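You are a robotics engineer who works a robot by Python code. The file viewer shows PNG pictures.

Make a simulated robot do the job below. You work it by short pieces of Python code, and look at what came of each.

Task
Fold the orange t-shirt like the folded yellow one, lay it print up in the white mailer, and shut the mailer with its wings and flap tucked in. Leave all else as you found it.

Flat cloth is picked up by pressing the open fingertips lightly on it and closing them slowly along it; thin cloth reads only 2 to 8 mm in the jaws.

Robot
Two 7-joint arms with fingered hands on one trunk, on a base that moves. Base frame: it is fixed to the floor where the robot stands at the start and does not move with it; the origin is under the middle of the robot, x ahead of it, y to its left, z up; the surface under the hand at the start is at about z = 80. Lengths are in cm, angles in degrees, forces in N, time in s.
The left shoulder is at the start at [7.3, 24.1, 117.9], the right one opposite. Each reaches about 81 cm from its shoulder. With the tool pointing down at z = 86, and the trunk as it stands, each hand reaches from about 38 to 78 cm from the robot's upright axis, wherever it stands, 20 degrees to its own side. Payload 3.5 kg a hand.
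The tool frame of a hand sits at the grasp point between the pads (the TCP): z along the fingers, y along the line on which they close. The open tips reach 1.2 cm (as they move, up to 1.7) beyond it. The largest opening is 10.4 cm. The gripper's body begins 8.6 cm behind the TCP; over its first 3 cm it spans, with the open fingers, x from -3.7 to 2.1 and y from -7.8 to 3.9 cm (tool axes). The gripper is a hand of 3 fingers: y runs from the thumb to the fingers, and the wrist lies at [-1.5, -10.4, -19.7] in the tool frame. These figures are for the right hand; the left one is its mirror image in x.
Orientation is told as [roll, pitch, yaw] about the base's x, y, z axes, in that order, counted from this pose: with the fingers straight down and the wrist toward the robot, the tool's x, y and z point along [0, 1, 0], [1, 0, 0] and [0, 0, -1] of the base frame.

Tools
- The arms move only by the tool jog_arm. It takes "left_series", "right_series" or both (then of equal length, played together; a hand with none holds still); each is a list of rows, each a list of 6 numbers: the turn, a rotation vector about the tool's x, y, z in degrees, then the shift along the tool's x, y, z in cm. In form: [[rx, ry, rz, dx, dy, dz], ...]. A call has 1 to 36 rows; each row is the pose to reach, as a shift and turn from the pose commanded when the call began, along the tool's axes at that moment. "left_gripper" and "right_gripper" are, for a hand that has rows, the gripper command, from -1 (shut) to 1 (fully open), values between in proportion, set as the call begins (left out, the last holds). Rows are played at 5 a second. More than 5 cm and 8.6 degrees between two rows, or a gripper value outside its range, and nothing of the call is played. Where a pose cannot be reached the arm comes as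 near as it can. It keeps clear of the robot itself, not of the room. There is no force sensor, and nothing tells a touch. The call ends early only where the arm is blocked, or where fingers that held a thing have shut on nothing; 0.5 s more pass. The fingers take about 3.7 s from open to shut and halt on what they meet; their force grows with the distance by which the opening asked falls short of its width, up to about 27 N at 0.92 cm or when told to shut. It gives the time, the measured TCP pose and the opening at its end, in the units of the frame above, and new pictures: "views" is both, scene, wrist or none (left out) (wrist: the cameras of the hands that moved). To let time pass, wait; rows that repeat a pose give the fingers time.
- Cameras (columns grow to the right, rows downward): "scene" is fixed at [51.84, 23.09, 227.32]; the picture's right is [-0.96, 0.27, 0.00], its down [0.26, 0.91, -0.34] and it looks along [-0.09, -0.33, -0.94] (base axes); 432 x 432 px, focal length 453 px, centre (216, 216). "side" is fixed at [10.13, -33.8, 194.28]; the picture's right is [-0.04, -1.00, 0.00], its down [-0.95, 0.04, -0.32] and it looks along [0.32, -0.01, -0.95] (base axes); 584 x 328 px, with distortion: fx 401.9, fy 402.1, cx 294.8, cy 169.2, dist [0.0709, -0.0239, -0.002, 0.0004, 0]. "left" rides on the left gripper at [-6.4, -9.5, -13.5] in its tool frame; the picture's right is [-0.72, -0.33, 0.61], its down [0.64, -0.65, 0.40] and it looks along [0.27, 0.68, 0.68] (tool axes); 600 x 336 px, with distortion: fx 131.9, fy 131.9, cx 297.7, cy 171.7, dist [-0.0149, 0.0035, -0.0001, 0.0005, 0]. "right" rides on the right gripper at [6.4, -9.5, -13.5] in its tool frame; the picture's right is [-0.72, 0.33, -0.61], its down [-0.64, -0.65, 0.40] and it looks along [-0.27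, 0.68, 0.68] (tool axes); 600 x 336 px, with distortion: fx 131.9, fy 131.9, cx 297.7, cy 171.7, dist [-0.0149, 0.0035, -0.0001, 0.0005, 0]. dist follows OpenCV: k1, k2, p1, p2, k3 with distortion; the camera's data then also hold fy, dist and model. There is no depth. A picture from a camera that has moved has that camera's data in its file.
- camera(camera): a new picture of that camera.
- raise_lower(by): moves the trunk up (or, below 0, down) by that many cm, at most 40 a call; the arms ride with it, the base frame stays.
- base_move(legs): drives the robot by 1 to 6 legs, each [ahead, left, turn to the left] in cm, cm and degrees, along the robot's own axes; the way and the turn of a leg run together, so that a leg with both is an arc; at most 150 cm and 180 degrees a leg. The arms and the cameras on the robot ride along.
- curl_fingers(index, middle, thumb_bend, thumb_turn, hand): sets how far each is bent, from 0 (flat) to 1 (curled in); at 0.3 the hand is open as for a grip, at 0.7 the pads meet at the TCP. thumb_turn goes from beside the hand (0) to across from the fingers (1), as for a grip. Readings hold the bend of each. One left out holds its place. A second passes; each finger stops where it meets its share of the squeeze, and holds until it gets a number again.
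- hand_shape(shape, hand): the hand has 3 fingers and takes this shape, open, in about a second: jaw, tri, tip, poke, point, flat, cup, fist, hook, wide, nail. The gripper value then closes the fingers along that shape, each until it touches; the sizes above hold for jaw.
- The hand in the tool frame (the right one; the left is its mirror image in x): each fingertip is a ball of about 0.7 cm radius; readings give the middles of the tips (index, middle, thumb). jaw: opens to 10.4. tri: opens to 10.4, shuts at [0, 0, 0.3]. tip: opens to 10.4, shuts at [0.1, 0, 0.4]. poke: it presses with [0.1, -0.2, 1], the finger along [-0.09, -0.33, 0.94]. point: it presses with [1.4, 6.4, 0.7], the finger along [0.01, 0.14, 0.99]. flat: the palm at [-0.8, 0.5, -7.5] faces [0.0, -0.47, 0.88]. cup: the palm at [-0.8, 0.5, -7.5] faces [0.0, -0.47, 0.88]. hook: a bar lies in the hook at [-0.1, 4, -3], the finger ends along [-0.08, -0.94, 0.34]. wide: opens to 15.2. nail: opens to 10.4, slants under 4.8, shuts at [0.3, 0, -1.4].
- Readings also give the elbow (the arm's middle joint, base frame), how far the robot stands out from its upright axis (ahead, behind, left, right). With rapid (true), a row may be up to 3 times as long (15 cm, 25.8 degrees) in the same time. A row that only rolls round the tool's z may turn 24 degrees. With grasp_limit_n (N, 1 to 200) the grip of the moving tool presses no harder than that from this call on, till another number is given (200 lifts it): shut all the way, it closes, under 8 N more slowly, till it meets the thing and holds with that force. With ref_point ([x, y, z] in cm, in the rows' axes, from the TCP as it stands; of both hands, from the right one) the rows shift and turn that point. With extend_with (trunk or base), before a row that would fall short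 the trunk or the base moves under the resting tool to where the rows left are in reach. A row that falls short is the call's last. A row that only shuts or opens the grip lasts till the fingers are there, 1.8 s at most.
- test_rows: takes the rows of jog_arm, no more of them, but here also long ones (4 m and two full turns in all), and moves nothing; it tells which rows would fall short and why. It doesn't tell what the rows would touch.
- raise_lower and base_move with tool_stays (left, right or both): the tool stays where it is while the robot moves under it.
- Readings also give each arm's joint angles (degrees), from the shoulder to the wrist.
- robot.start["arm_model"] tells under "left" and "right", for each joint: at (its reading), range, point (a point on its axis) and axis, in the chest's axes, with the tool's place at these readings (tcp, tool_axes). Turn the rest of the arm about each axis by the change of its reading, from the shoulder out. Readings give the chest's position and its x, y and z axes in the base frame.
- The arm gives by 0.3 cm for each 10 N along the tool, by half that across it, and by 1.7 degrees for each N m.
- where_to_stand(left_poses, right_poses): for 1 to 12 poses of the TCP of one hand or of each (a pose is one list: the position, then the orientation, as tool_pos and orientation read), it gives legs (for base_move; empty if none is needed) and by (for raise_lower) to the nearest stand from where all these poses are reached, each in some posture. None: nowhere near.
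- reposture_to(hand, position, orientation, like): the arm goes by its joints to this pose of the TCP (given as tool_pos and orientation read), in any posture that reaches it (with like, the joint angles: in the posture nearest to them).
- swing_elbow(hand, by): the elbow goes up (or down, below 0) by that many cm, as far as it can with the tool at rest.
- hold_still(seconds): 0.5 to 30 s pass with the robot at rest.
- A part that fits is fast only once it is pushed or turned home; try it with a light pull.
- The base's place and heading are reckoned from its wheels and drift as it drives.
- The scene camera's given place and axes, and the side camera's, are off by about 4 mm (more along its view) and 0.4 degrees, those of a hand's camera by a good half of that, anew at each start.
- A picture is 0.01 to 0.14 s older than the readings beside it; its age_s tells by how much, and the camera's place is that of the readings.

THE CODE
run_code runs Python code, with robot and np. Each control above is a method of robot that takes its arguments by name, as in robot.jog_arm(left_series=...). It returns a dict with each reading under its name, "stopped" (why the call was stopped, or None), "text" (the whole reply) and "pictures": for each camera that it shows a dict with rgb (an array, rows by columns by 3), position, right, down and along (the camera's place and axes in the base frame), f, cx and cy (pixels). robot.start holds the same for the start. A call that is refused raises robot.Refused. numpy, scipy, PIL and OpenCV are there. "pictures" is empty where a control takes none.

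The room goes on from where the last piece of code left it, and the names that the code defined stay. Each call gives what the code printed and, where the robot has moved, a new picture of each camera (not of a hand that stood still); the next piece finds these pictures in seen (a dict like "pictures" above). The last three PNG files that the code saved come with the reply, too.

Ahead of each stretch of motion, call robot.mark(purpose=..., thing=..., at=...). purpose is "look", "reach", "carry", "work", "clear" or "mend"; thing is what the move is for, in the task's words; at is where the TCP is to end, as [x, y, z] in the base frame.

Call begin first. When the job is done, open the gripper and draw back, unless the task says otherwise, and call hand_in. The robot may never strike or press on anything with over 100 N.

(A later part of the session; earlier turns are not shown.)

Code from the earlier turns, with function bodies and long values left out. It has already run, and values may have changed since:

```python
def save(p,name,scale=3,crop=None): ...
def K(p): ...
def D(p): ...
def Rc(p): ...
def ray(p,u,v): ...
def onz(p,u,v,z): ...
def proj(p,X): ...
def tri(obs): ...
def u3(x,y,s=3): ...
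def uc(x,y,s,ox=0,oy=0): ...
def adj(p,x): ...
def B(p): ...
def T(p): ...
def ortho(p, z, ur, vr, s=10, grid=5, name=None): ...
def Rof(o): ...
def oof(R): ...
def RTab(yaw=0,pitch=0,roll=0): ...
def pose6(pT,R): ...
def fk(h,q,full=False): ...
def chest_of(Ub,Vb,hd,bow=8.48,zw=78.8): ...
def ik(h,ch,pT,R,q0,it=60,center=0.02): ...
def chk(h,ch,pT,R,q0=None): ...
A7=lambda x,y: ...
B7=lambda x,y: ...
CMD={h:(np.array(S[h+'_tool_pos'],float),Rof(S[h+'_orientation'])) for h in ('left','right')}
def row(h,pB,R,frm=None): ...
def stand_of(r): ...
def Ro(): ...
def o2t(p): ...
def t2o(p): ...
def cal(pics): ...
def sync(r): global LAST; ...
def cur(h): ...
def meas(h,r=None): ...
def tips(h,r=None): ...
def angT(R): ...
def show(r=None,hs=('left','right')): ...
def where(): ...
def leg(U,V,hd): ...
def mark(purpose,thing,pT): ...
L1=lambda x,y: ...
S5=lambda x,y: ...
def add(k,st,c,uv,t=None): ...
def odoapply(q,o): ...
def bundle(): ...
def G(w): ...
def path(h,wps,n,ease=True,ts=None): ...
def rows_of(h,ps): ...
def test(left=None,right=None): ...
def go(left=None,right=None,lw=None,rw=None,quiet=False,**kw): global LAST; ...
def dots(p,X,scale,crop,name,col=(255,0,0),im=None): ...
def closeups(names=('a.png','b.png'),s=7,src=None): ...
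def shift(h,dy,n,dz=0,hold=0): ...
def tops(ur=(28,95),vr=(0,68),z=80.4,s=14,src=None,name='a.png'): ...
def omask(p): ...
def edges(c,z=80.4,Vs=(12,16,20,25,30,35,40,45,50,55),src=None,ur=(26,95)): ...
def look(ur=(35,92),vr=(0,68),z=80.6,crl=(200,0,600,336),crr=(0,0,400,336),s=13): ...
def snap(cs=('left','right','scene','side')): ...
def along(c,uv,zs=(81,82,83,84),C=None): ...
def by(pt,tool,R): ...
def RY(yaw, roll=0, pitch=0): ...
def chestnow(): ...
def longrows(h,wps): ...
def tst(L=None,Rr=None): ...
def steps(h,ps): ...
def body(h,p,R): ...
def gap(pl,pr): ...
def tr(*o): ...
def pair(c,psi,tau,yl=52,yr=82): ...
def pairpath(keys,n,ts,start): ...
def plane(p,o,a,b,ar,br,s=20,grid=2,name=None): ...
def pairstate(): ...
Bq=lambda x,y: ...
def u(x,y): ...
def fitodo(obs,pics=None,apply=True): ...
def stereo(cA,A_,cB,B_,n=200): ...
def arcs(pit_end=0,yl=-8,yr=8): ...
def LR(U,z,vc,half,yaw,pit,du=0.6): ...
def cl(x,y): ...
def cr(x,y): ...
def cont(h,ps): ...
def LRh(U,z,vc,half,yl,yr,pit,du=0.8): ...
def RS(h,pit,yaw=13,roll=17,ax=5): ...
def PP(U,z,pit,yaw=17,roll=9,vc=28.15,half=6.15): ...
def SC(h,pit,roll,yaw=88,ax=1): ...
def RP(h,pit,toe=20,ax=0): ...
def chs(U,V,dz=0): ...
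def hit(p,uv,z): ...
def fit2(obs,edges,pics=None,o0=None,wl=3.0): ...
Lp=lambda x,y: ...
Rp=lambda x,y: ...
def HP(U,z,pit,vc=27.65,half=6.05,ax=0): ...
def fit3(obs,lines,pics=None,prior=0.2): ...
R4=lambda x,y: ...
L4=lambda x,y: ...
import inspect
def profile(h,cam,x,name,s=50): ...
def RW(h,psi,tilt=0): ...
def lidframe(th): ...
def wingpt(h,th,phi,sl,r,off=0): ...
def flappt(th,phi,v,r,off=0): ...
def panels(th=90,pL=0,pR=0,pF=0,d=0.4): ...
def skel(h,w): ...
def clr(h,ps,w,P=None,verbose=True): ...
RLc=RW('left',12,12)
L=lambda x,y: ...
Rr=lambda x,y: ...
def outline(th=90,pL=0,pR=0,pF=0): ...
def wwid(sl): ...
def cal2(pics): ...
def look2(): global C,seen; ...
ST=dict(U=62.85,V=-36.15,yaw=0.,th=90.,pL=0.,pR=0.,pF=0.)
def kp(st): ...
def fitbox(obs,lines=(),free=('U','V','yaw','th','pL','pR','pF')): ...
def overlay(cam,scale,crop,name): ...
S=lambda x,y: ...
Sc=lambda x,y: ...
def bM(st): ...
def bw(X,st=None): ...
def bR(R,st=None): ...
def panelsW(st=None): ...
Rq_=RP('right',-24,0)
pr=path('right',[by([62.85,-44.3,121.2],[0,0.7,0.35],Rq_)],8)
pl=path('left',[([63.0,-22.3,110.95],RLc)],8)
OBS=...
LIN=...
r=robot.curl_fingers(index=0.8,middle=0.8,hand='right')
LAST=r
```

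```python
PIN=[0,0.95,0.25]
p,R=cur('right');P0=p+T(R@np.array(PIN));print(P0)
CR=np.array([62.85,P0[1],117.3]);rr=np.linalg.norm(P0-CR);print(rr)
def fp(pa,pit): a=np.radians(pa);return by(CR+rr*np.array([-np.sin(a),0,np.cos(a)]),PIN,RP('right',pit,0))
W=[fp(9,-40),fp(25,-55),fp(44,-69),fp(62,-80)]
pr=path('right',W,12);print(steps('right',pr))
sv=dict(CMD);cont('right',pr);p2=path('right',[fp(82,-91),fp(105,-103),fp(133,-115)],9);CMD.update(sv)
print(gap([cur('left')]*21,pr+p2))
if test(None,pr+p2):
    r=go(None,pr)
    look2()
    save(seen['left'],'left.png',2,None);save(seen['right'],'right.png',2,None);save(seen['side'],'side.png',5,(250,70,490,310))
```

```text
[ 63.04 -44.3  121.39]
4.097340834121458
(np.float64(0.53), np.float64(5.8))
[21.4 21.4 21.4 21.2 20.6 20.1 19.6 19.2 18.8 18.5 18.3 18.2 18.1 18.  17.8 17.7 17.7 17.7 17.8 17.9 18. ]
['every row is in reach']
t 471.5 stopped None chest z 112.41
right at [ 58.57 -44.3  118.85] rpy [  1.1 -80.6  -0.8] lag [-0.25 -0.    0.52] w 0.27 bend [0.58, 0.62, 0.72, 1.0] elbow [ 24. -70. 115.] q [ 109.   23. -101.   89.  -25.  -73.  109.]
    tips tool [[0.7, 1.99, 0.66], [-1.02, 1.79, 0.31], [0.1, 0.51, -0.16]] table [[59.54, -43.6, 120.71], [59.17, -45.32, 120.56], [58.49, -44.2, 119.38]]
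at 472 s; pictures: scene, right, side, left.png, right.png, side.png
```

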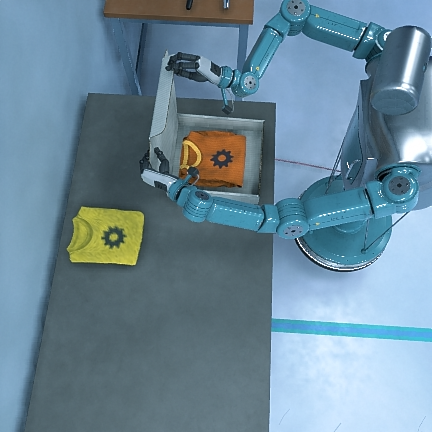

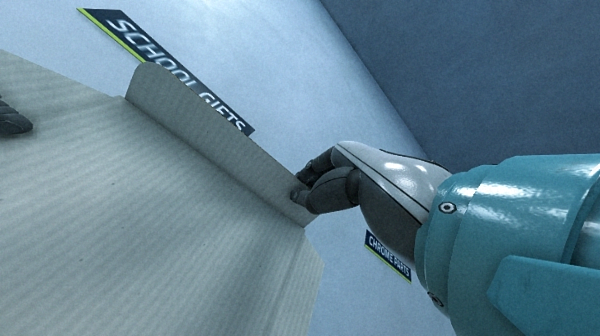

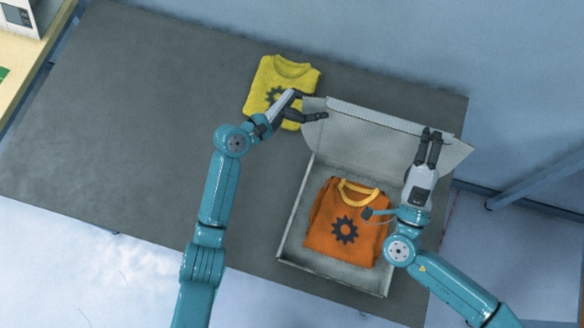

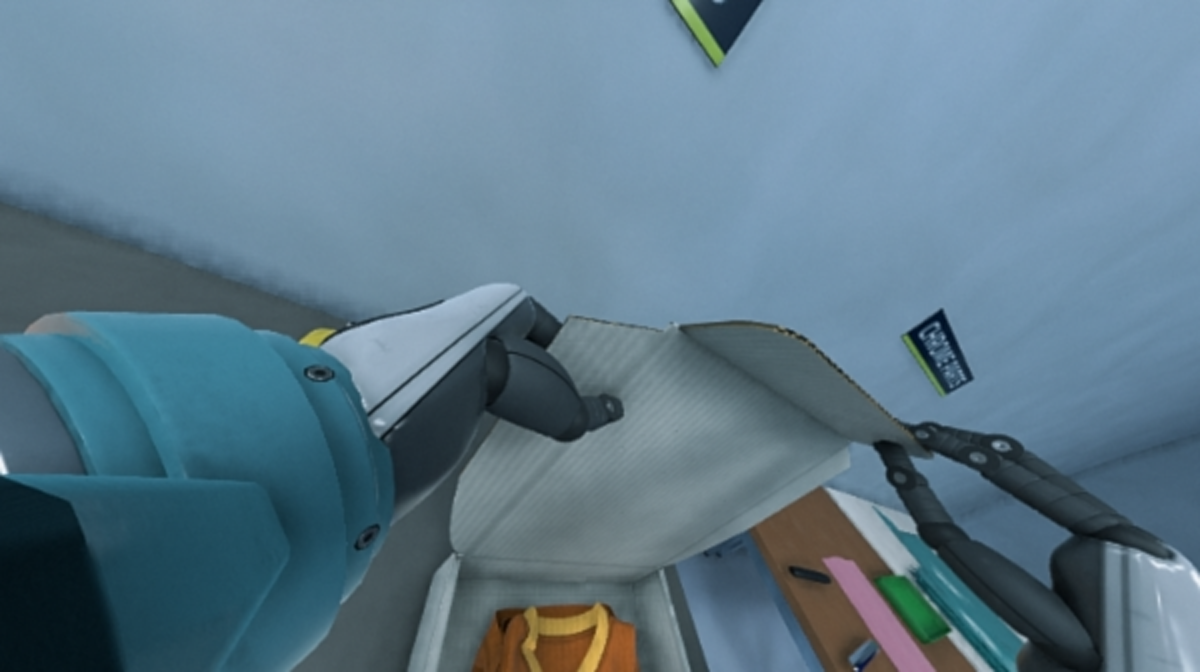

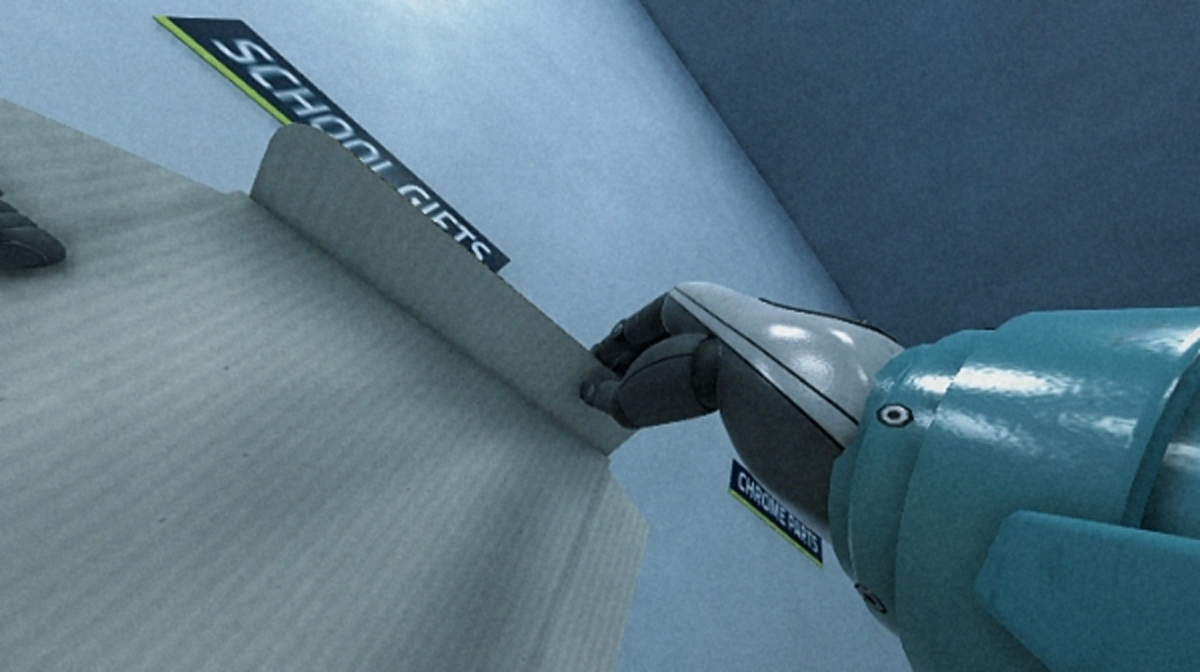

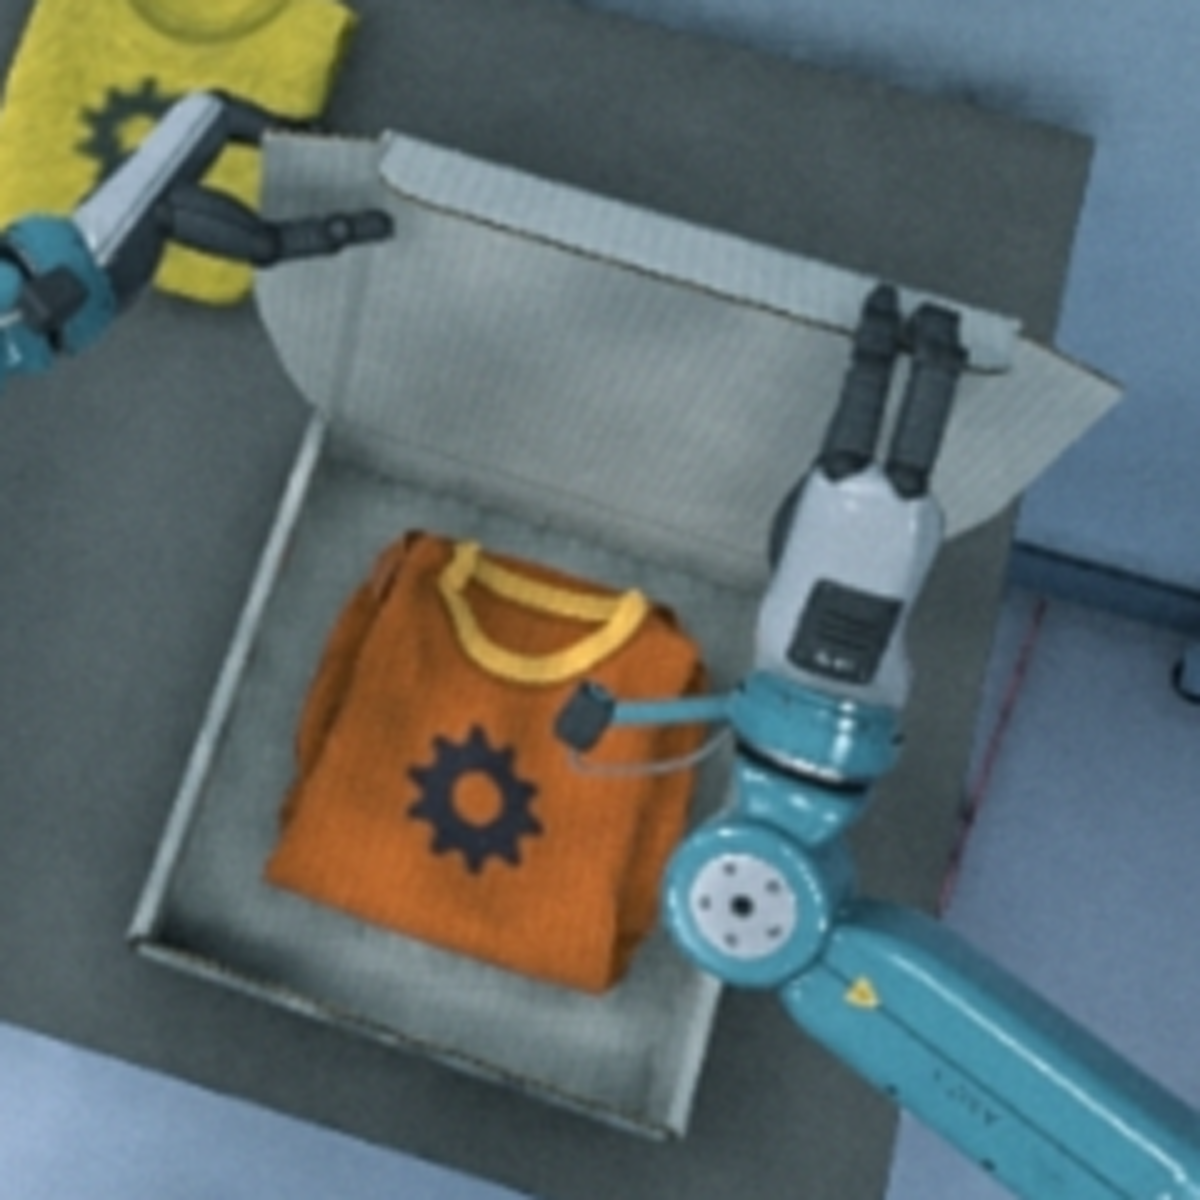

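```python
ST.update(pF=50)
OBS=[('bfl',S(128,941)),('bfr',S(686,1137)),('hL',S(318,418)),('hL',L(452,554)),('hR',L(668,566)),
 ('wL',L(568,316)),('wL',S(263,131)),('wR',Rr(648,527)),('wR',L(851,467)),('wR',S(1126,386)),('nL',L(674,325)),('nL',Rr(243,191)),('nL',S(387,131)),('nR',S(1022,322)),('nR',Rr(609,457))]
LIN=[(('fL','fR'),L(830,360)),(('fL','fR'),L(880,406)),(('fL','fR'),Rr(400,192)),(('fL','fR'),Rr(560,324)),(('fL','fR'),S(700,290))]
fitbox(OBS,LIN,free=('U','V','yaw','th','pL','pR','pF'))
def meas_pose(h):
    p,R=meas(LAST,h) if meas.__code__.co_argcount==2 else meas(h);return p,R
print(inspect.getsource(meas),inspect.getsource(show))
for r_ in(0,3.9,5.6):
    X=bw(flappt(ST['th'],ST['pF'],-8.3,r_));p,R=cur('right');print(r_,X.round(2),(R.T@B(X-p-np.array([-.25,0,.52]))).round(2))
```

```text
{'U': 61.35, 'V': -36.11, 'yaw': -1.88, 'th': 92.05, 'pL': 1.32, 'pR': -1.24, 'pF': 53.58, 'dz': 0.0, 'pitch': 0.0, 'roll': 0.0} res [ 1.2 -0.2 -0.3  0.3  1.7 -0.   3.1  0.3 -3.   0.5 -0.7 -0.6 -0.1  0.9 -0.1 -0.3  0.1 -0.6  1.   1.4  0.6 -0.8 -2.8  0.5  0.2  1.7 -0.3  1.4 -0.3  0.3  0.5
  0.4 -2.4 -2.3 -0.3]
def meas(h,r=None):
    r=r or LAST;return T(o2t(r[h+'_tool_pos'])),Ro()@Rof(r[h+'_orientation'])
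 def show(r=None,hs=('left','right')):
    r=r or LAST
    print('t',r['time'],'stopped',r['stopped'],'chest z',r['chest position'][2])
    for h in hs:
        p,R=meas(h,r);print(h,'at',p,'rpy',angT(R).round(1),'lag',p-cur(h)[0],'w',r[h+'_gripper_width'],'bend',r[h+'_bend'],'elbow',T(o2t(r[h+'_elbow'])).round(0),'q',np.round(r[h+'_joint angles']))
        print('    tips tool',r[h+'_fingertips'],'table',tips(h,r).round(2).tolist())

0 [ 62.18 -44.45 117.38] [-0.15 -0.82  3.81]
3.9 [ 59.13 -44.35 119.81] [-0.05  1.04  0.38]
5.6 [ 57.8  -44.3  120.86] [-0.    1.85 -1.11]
at 472 s; pictures: none, as the robot has not moved
```

```python
PIN=[0,1.1,0.3];CR=np.array([62.6,-44.3,117.35]);rr=4.0
pr=path('right',[fp(74,-95),fp(95,-107),fp(114,-115),fp(130,-120)],11);print(steps('right',pr),pr[0][0],cur('right')[0])
if test(None,pr):
    r=go(None,pr)
    look2()
    save(seen['left'],'left.png',2,None);save(seen['right'],'right.png',2,None);save(seen['side'],'side.png',5,(250,70,490,310))
```

```text
(np.float64(0.68), np.float64(4.54)) [ 58.75 -44.3  118.24] [ 58.82 -44.3  118.33]
['every row is in reach']
t 474.1 stopped None chest z 112.48
right at [ 59.78 -44.32 114.01] rpy [-179.6  -59.8 -179.9] lag [-0.05 -0.02  0.33] w 0.18 bend [0.59, 0.62, 0.71, 1.0] elbow [ 23. -56. 104.] q [  88.   -4. -111.   23.  -67.  -90.  154.]
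    tips tool [[0.65, 1.82, 0.77], [-1.02, 1.79, 0.31], [0.07, 0.4, 0.06]] table [[59.53, -43.67, 115.97], [59.16, -45.34, 115.72], [59.63, -44.25, 114.39]]
at 474 s; pictures: scene, right, side, left.png, right.png, side.png
```

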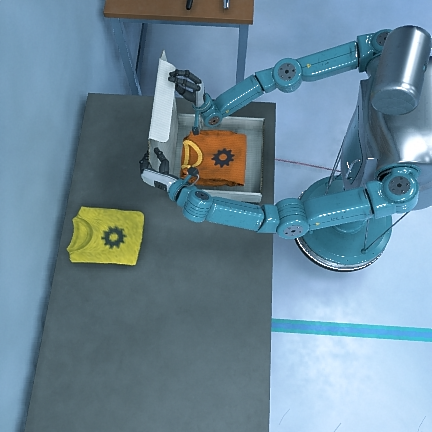

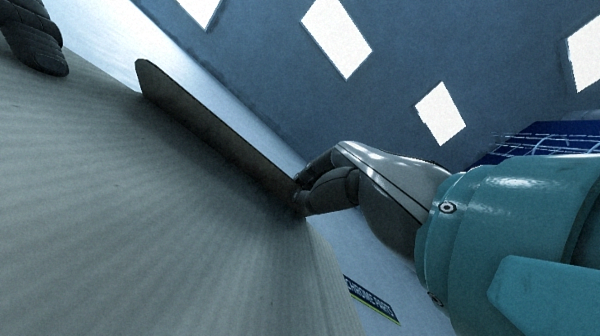

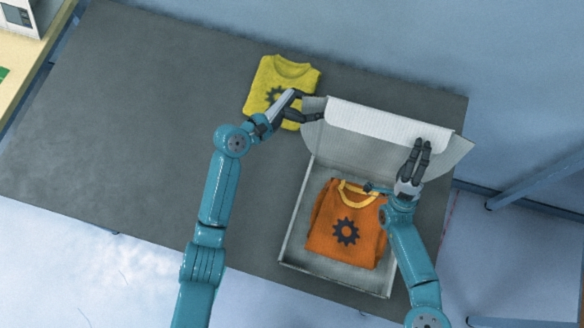

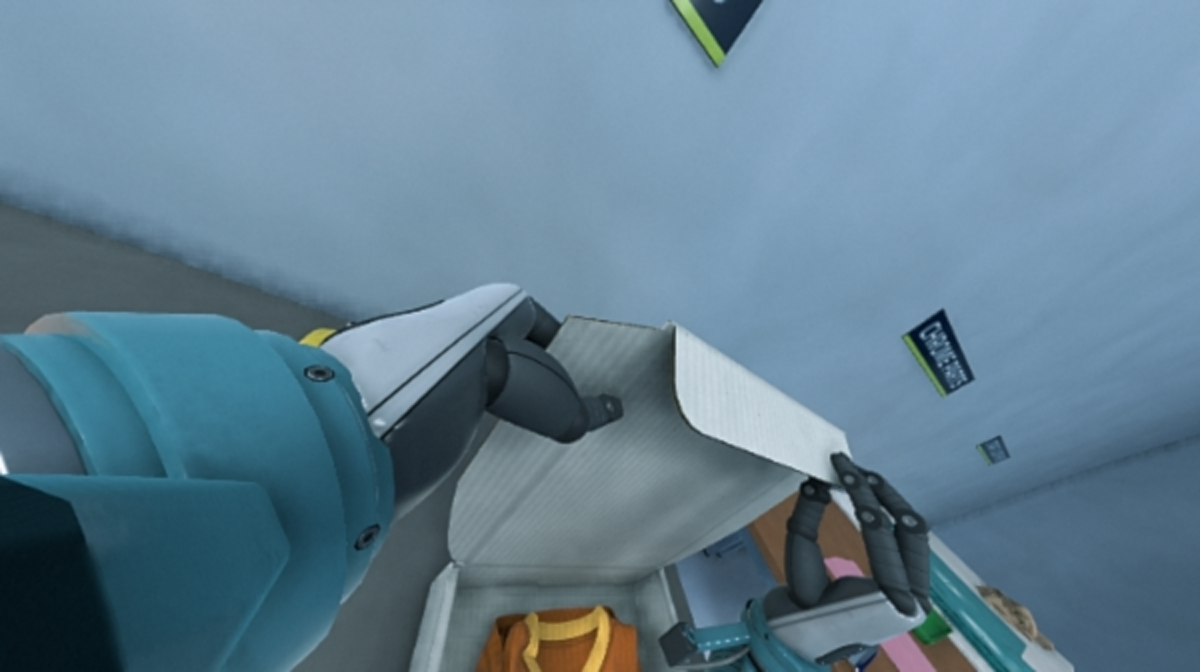

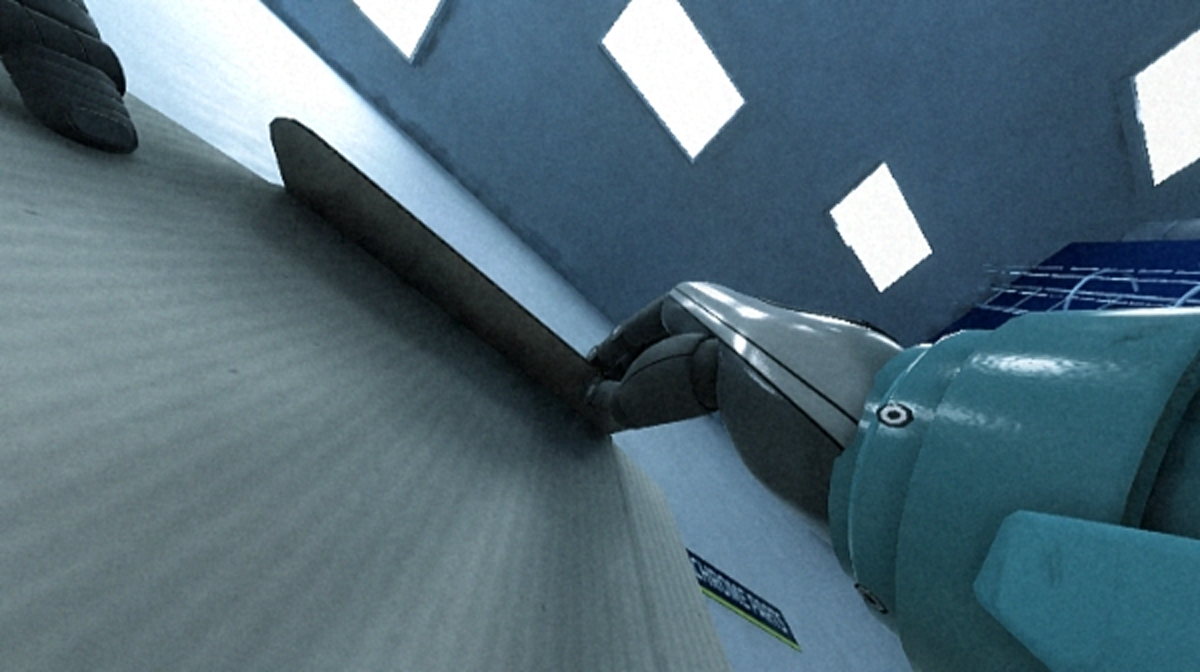

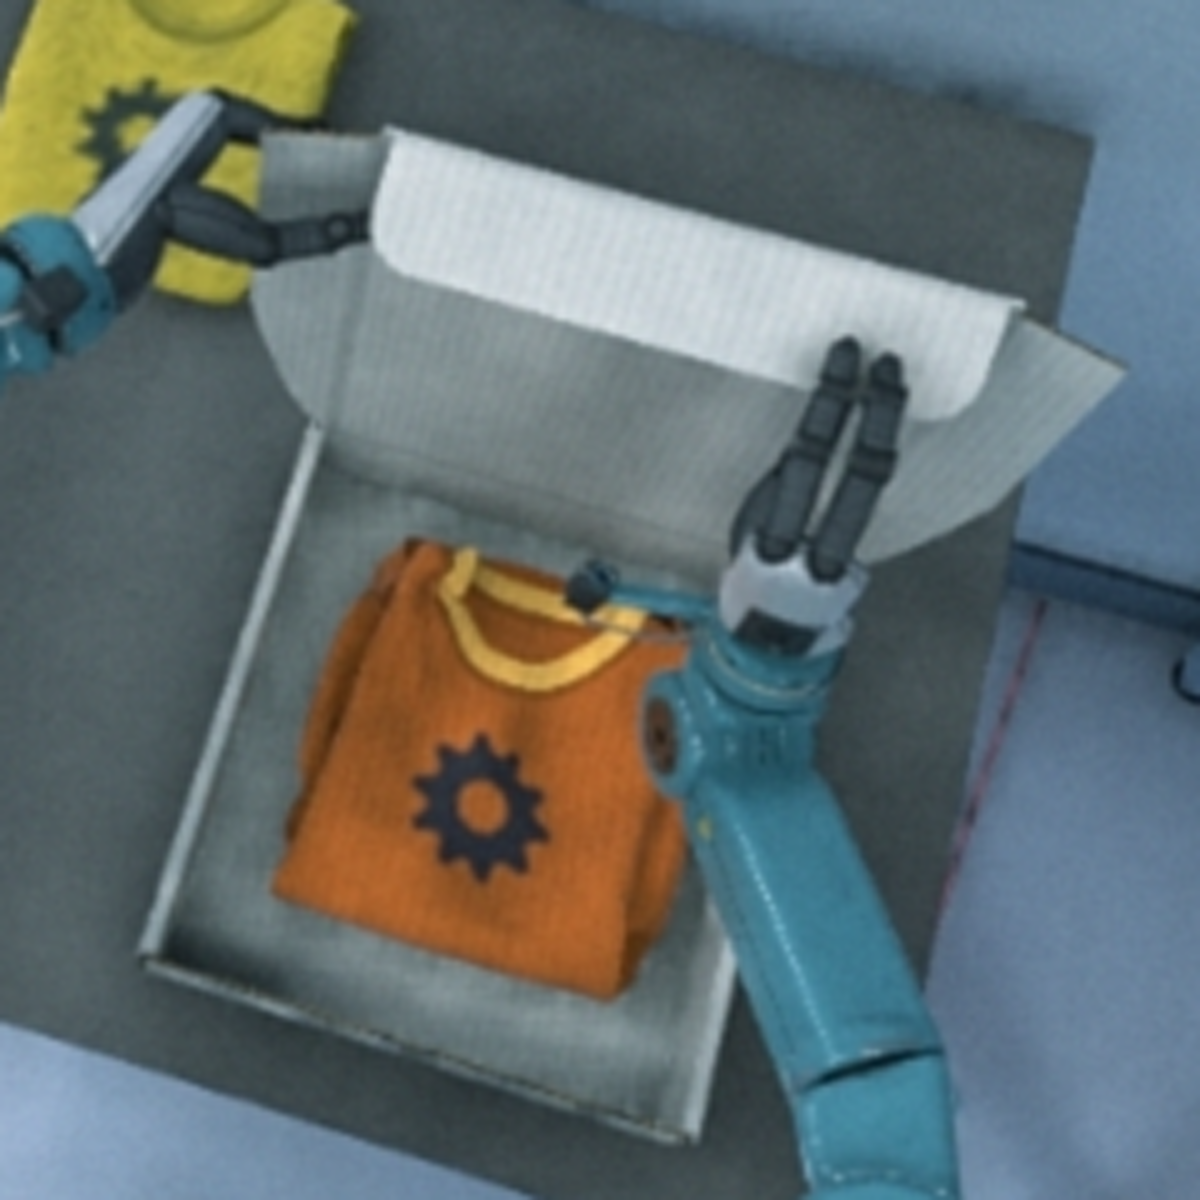

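```python
ST.update(pF=125)
OBS=[('bfl',S(138,961)),('bfr',S(699,1143)),('hL',S(313,428)),('hL',L(450,563)),('hR',L(669,567)),
 ('wL',L(568,316)),('wL',S(262,131)),('wR',S(1129,371)),('nL',L(673,323)),('nL',S(390,129)),('nR',S(1026,303))]
LIN=[(('fL','fR'),L(730,444)),(('fL','fR'),L(790,467)),(('fL','fR'),Rr(400,204)),(('fL','fR'),Rr(560,337)),(('fL','fR'),S(650,343))]
fitbox(OBS,LIN,free=('U','V','yaw','th','pL','pR','pF'))
mark('clear','front flap of the mailer',[56,-45,117])
ft=[0,2.35,0.4]
pr=path('right',[by(bw(flappt(ST['th'],ph,-8.3,4.5,0.85)),ft,RP('right',pit,0)) for ph,pit in((108,-112),(80,-100))],8);print(steps('right',pr));clr('right',pr,3.4,panelsW())
if test(None,pr):
    r=go(None,pr,rw=3.4)
    look2()
    save(seen['left'],'left.png',2,None);save(seen['right'],'right.png',2,None);save(seen['side'],'side.png',5,(250,70,490,310))
```

```text
{'U': 60.95, 'V': -36.11, 'yaw': -0.48, 'th': 93.83, 'pL': 1.51, 'pR': -2.01, 'pF': 124.9, 'dz': 0.0, 'pitch': 0.0, 'roll': 0.0} res [ 1.  -0.5  0.1  0.3  1.9  0.3  3.2  0.5 -3.3  0.3 -1.2 -0.4 -0.1  1.   1.1  0.1 -0.3 -0.7 -0.3  1.2 -0.5  1.4  0.4  0.3 -0.2 -0.1 -0.6]
(np.float64(0.51), np.float64(3.09))
right ['0.3 mi/flap', '0.7 mi/flap', '1.1 mi/flap', '1.5 th/flap', '1.0 th/flap', '0.6 th/flap', '0.1 th/flap', '-0.2 th/flap']
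['every row is in reach']
t 476.2 stopped None chest z 112.48
right at [ 58.82 -44.39 116.85] rpy [-179.7  -80.   179.7] lag [0.03 0.   0.  ] w 3.57 bend [0.58, 0.57, 0.56, 1.0] elbow [ 24. -67. 110.] q [  99.   18. -104.   74.  -52.  -81.  124.]
    tips tool [[0.54, 2.35, 0.36], [-1.08, 2.51, 0.35], [0.02, -2.55, 0.31]] table [[58.77, -43.84, 119.23], [58.73, -45.46, 119.38], [59.57, -44.37, 114.39]]
at 476 s; pictures: scene, right, side, left.png, right.png, side.png
```

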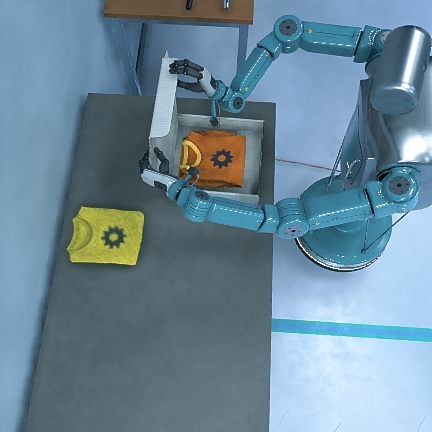

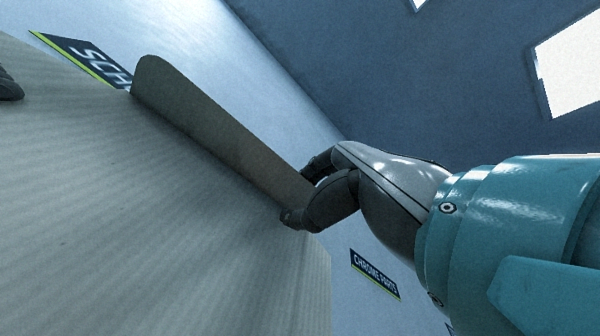

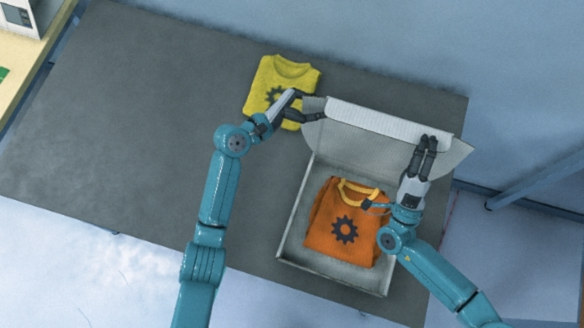

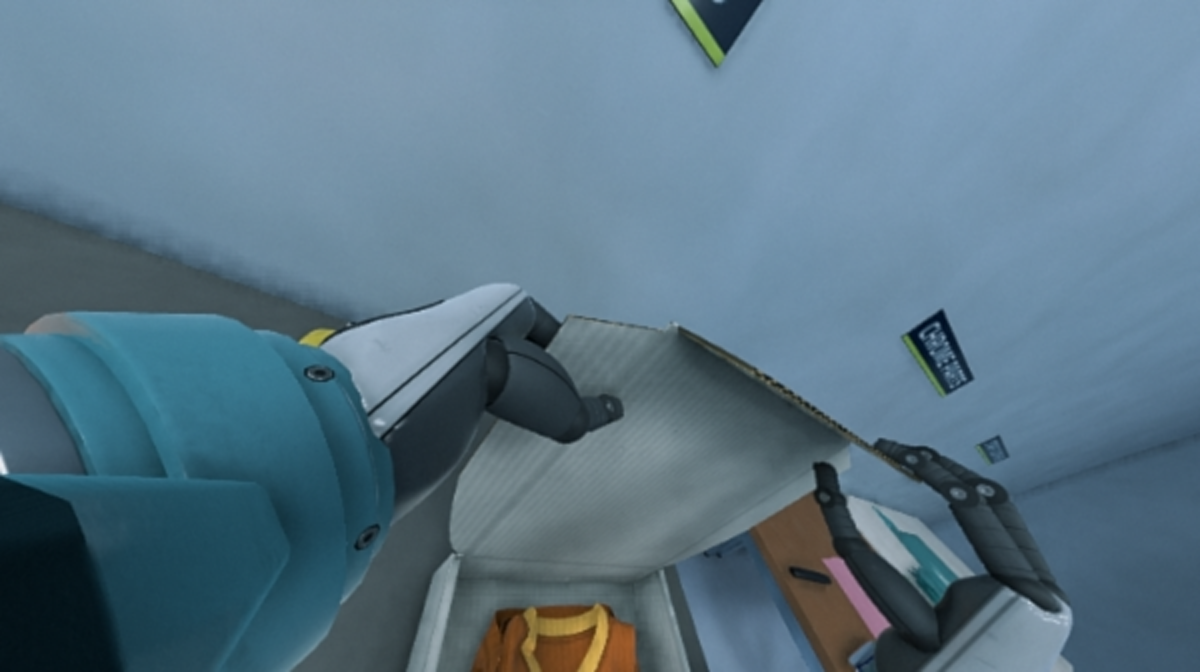

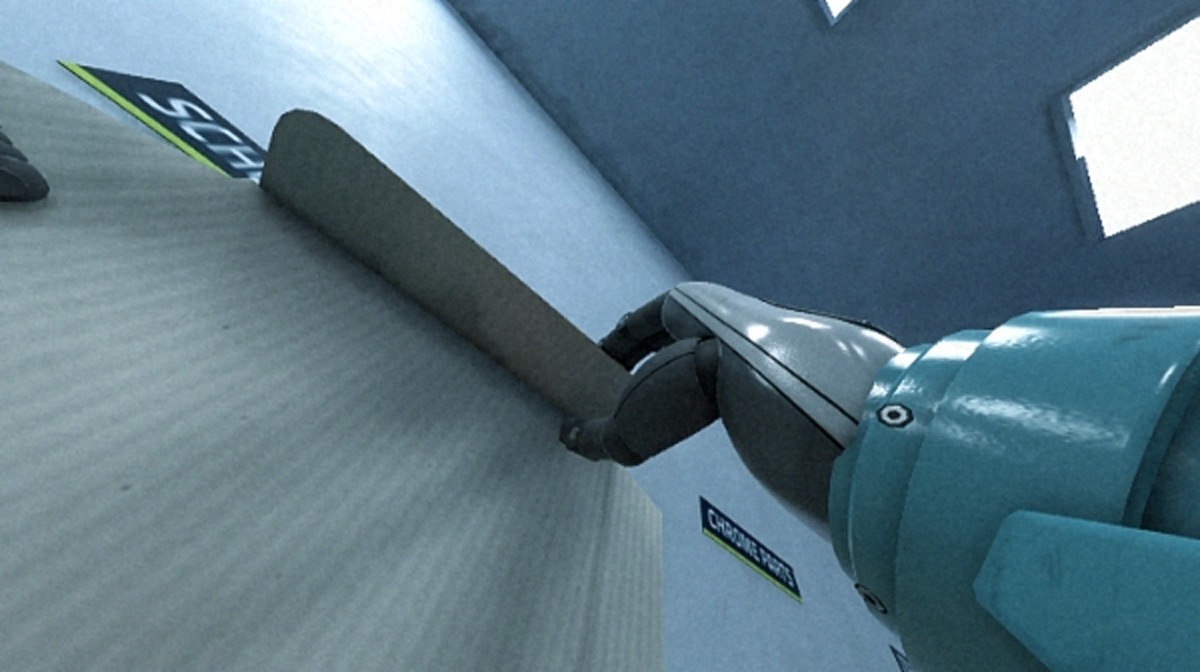

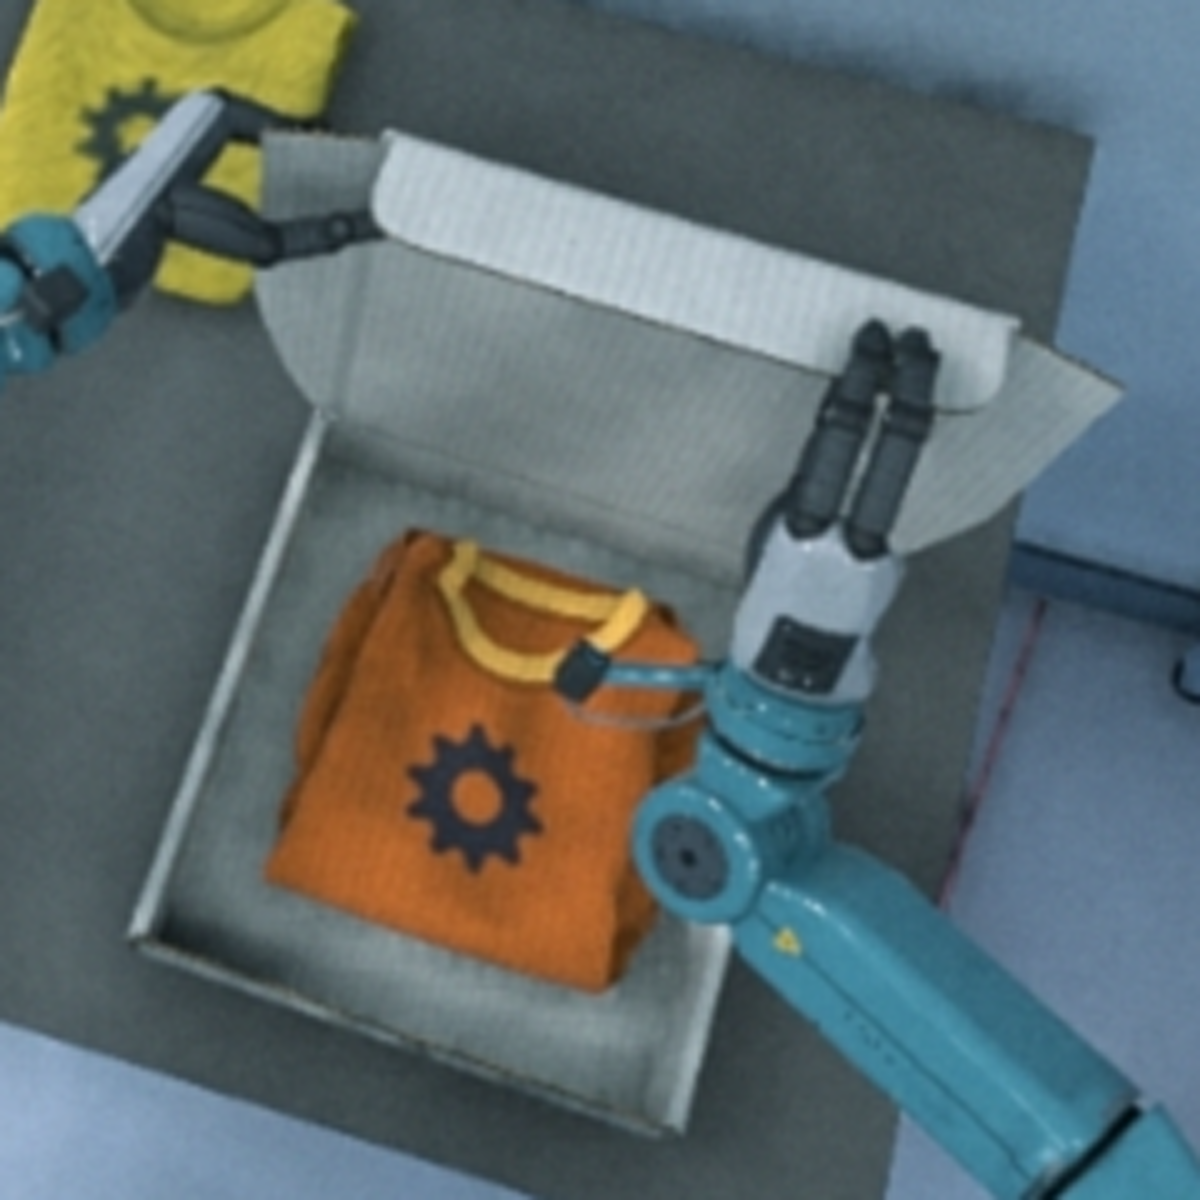

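```python
ST.update(pF=80,U=61.35,yaw=-1.9,th=92)
pr=path('right',[by(bw(flappt(ST['th'],ph,-8.3,r_,0.85)),ft,RP('right',pit,0)) for ph,pit,r_ in((62,-90,4.7),(42,-76,5.0))],6);print(steps('right',pr));clr('right',pr,3.5,panelsW())
if test(None,pr):
    r=go(None,pr)
    look2()
    save(seen['left'],'left.png',2,None);save(seen['right'],'right.png',2,None);save(seen['side'],'side.png',5,(250,70,490,310))
```

```text
(np.float64(0.62), np.float64(4.89))
right ['0.6 in/flap', '1.1 in/flap', '1.5 th/flap', '1.0 th/flap', '0.6 th/flap', '0.3 th/flap']
['every row is in reach']
t 477.9 stopped None chest z 112.43
right at [ 58.64 -44.45 119.56] rpy [  0.3 -75.8  -0.4] lag [ 0.   -0.09 -0.01] w 3.48 bend [0.57, 0.57, 0.56, 1.0] elbow [ 23. -70. 116.] q [110.  24. -97.  90. -18. -71. 103.]
    tips tool [[0.54, 2.35, 0.36], [-1.18, 2.41, 0.46], [0.02, -2.55, 0.31]] table [[59.57, -43.91, 121.75], [59.68, -45.63, 121.78], [58.31, -44.42, 117.01]]
at 478 s; pictures: scene, right, side, left.png, right.png, side.png
```

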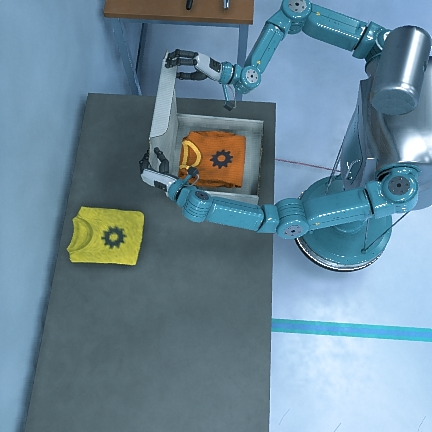

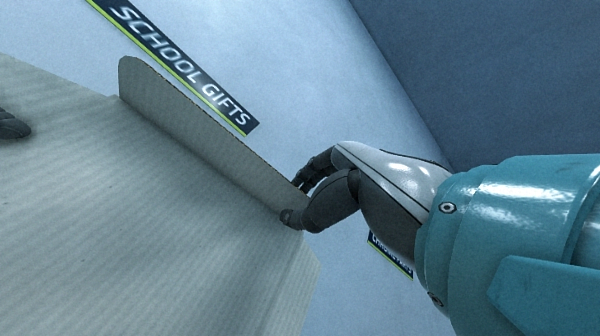

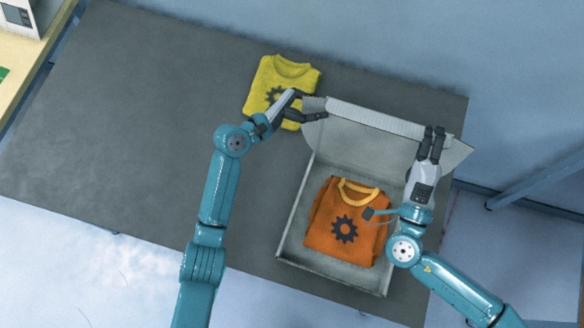

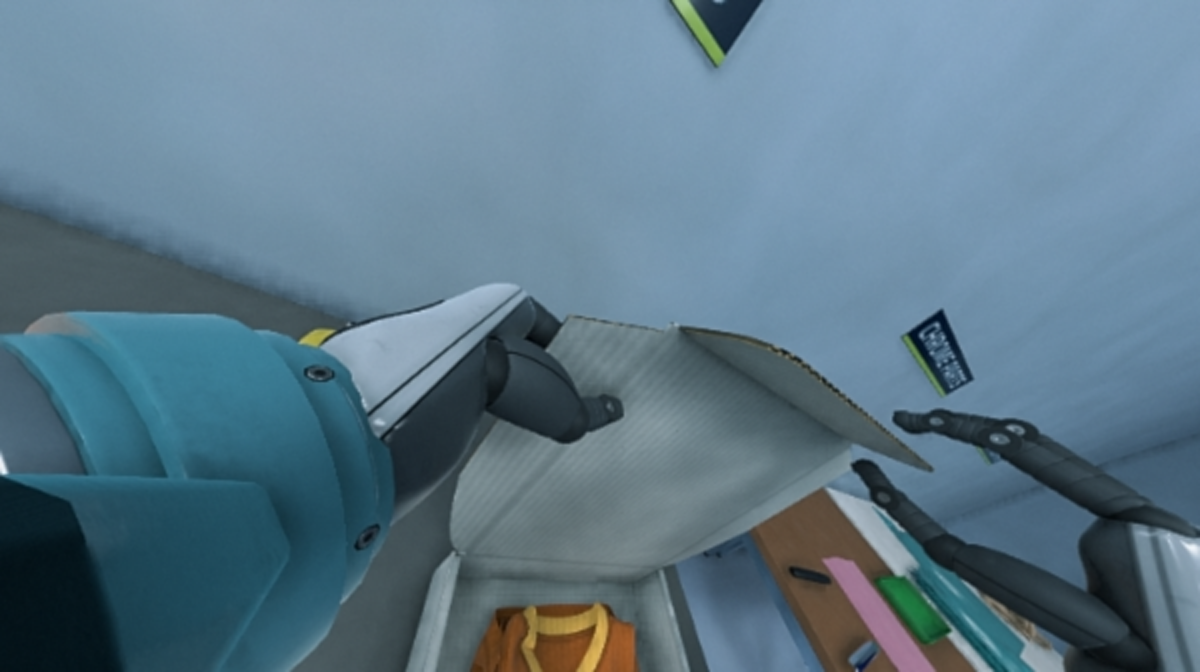

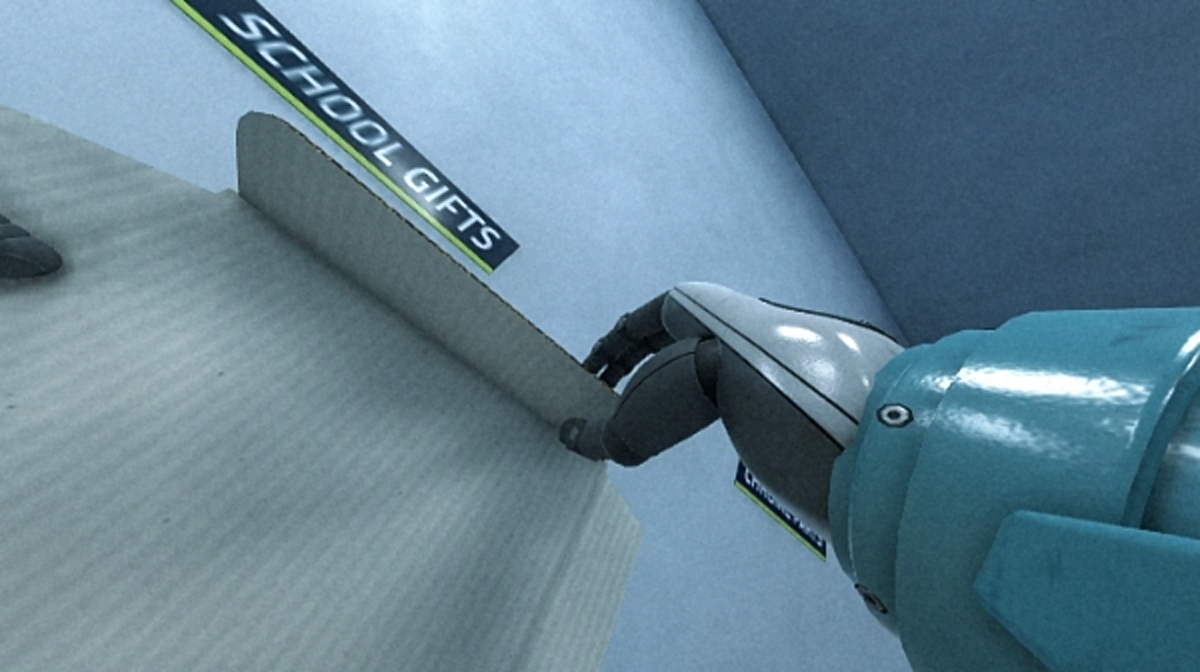

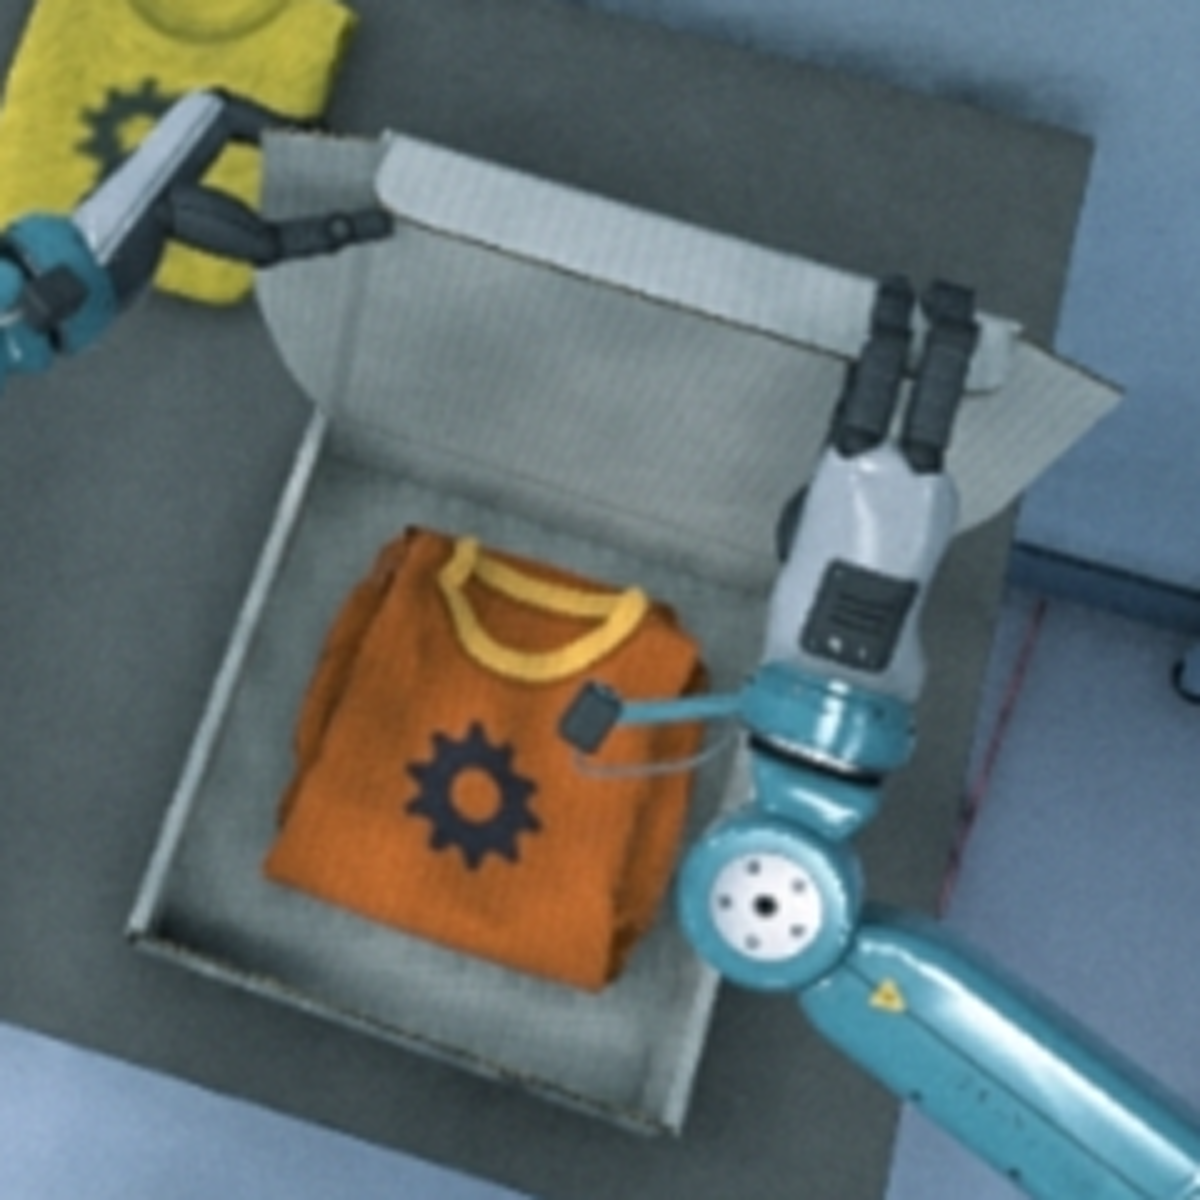

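```python
ST.update(pF=62)
OBS=[('bfl',S(127,938)),('bfr',S(683,1136)),('hL',S(318,416)),('hL',L(452,553)),('hR',L(668,566)),
 ('wL',L(568,316)),('wL',S(263,130)),('wR',Rr(641,527)),('wR',L(851,467)),('wR',S(1126,389)),('nL',L(674,325)),('nL',Rr(232,189)),('nL',S(387,131)),('nR',S(1022,325))]
LIN=[(('fL','fR'),L(830,380)),(('fL','fR'),L(880,424)),(('fL','fR'),Rr(400,215)),(('fL','fR'),Rr(560,345)),(('fL','fR'),S(700,311))]
fitbox(OBS,LIN,free=('U','V','yaw','th','pL','pR','pF'))
```

```text
{'U': 61.43, 'V': -36.1, 'yaw': -2.08, 'th': 91.79, 'pL': 1.28, 'pR': -2.56, 'pF': 61.16, 'dz': 0.0, 'pitch': 0.0, 'roll': 0.0} res [ 1.2 -0.3 -0.1  0.2  1.8 -0.1  2.8  0.3 -3.2  0.6 -1.3 -0.5 -0.1  1.  -0.4  1.6 -0.1 -0.5  1.   0.7  0.3 -0.6 -3.   1.   0.1  1.7 -0.5  1.2  0.3  1.1 -1.7
 -1.6 -0. ]
at 478 s; pictures: none, as the robot has not moved
```

```python
th_=[0,-2.5,0.33];v_=-8.3
cr=bw(flappt(ST['th'],0,v_,0));print(cr)
def tp(a,h,pit,toe=0): return by(cr+np.array([a,0,h]),th_,bR(RP('right',pit,toe)))
W=[tp(-5.9,0.8,-67),tp(-6.4,3.2,-52),tp(-5.1,4.9,-36),tp(-3.6,4.2,-25)]
p1=path('right',W,11)
sv=dict(CMD);cont('right',p1)
p2=path('right',[tp(-3.65,1.5,-19),tp(-3.8,-1,-13),tp(-3.9,-2.7,-9)],10);CMD.update(sv)
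print(steps('right',p1+p2));clr('right',p1,3.5,panelsW())
P_=panelsW();P_.pop('flap');clr('right',p2,3.5,P_);test(None,p1+p2)
```

```text
[ 62.1  -44.43 117.38]
(np.float64(0.93), np.float64(5.81))
right ['1.5 th/flap', '1.6 mi/flap', '1.2 th/flap', '0.7 th/flap', '0.7 th/flap', '0.9 th/flap', '1.0 th/flap', '1.2 th/flap', '1.2 th/flap', '1.0 th/flap', '0.9 th/flap']
right ['4.4 th/lid', '4.0 th/lid', '3.4 mi/lid', '2.5 mi/lid', '1.5 mi/lid', '0.7 mi/lid', '0.2 mi/lid', '0.2 mi/lid', '0.2 mi/lid', '0.2 mi/lid']
['right hand would fall short: row 21 (row 21: the arm is stretched; short by 0.4 cm and 1.0 degrees; no clear posture reaches the last pose from here; it does with the base 10.0 cm ahead and 0.0 to the left; it does with the tool turned by [6.0, -14.0, 2.0] degrees about the base axes; with extend_with the robot looks for a place from which the rows are in reach)']
at 478 s; pictures: scene, side
```

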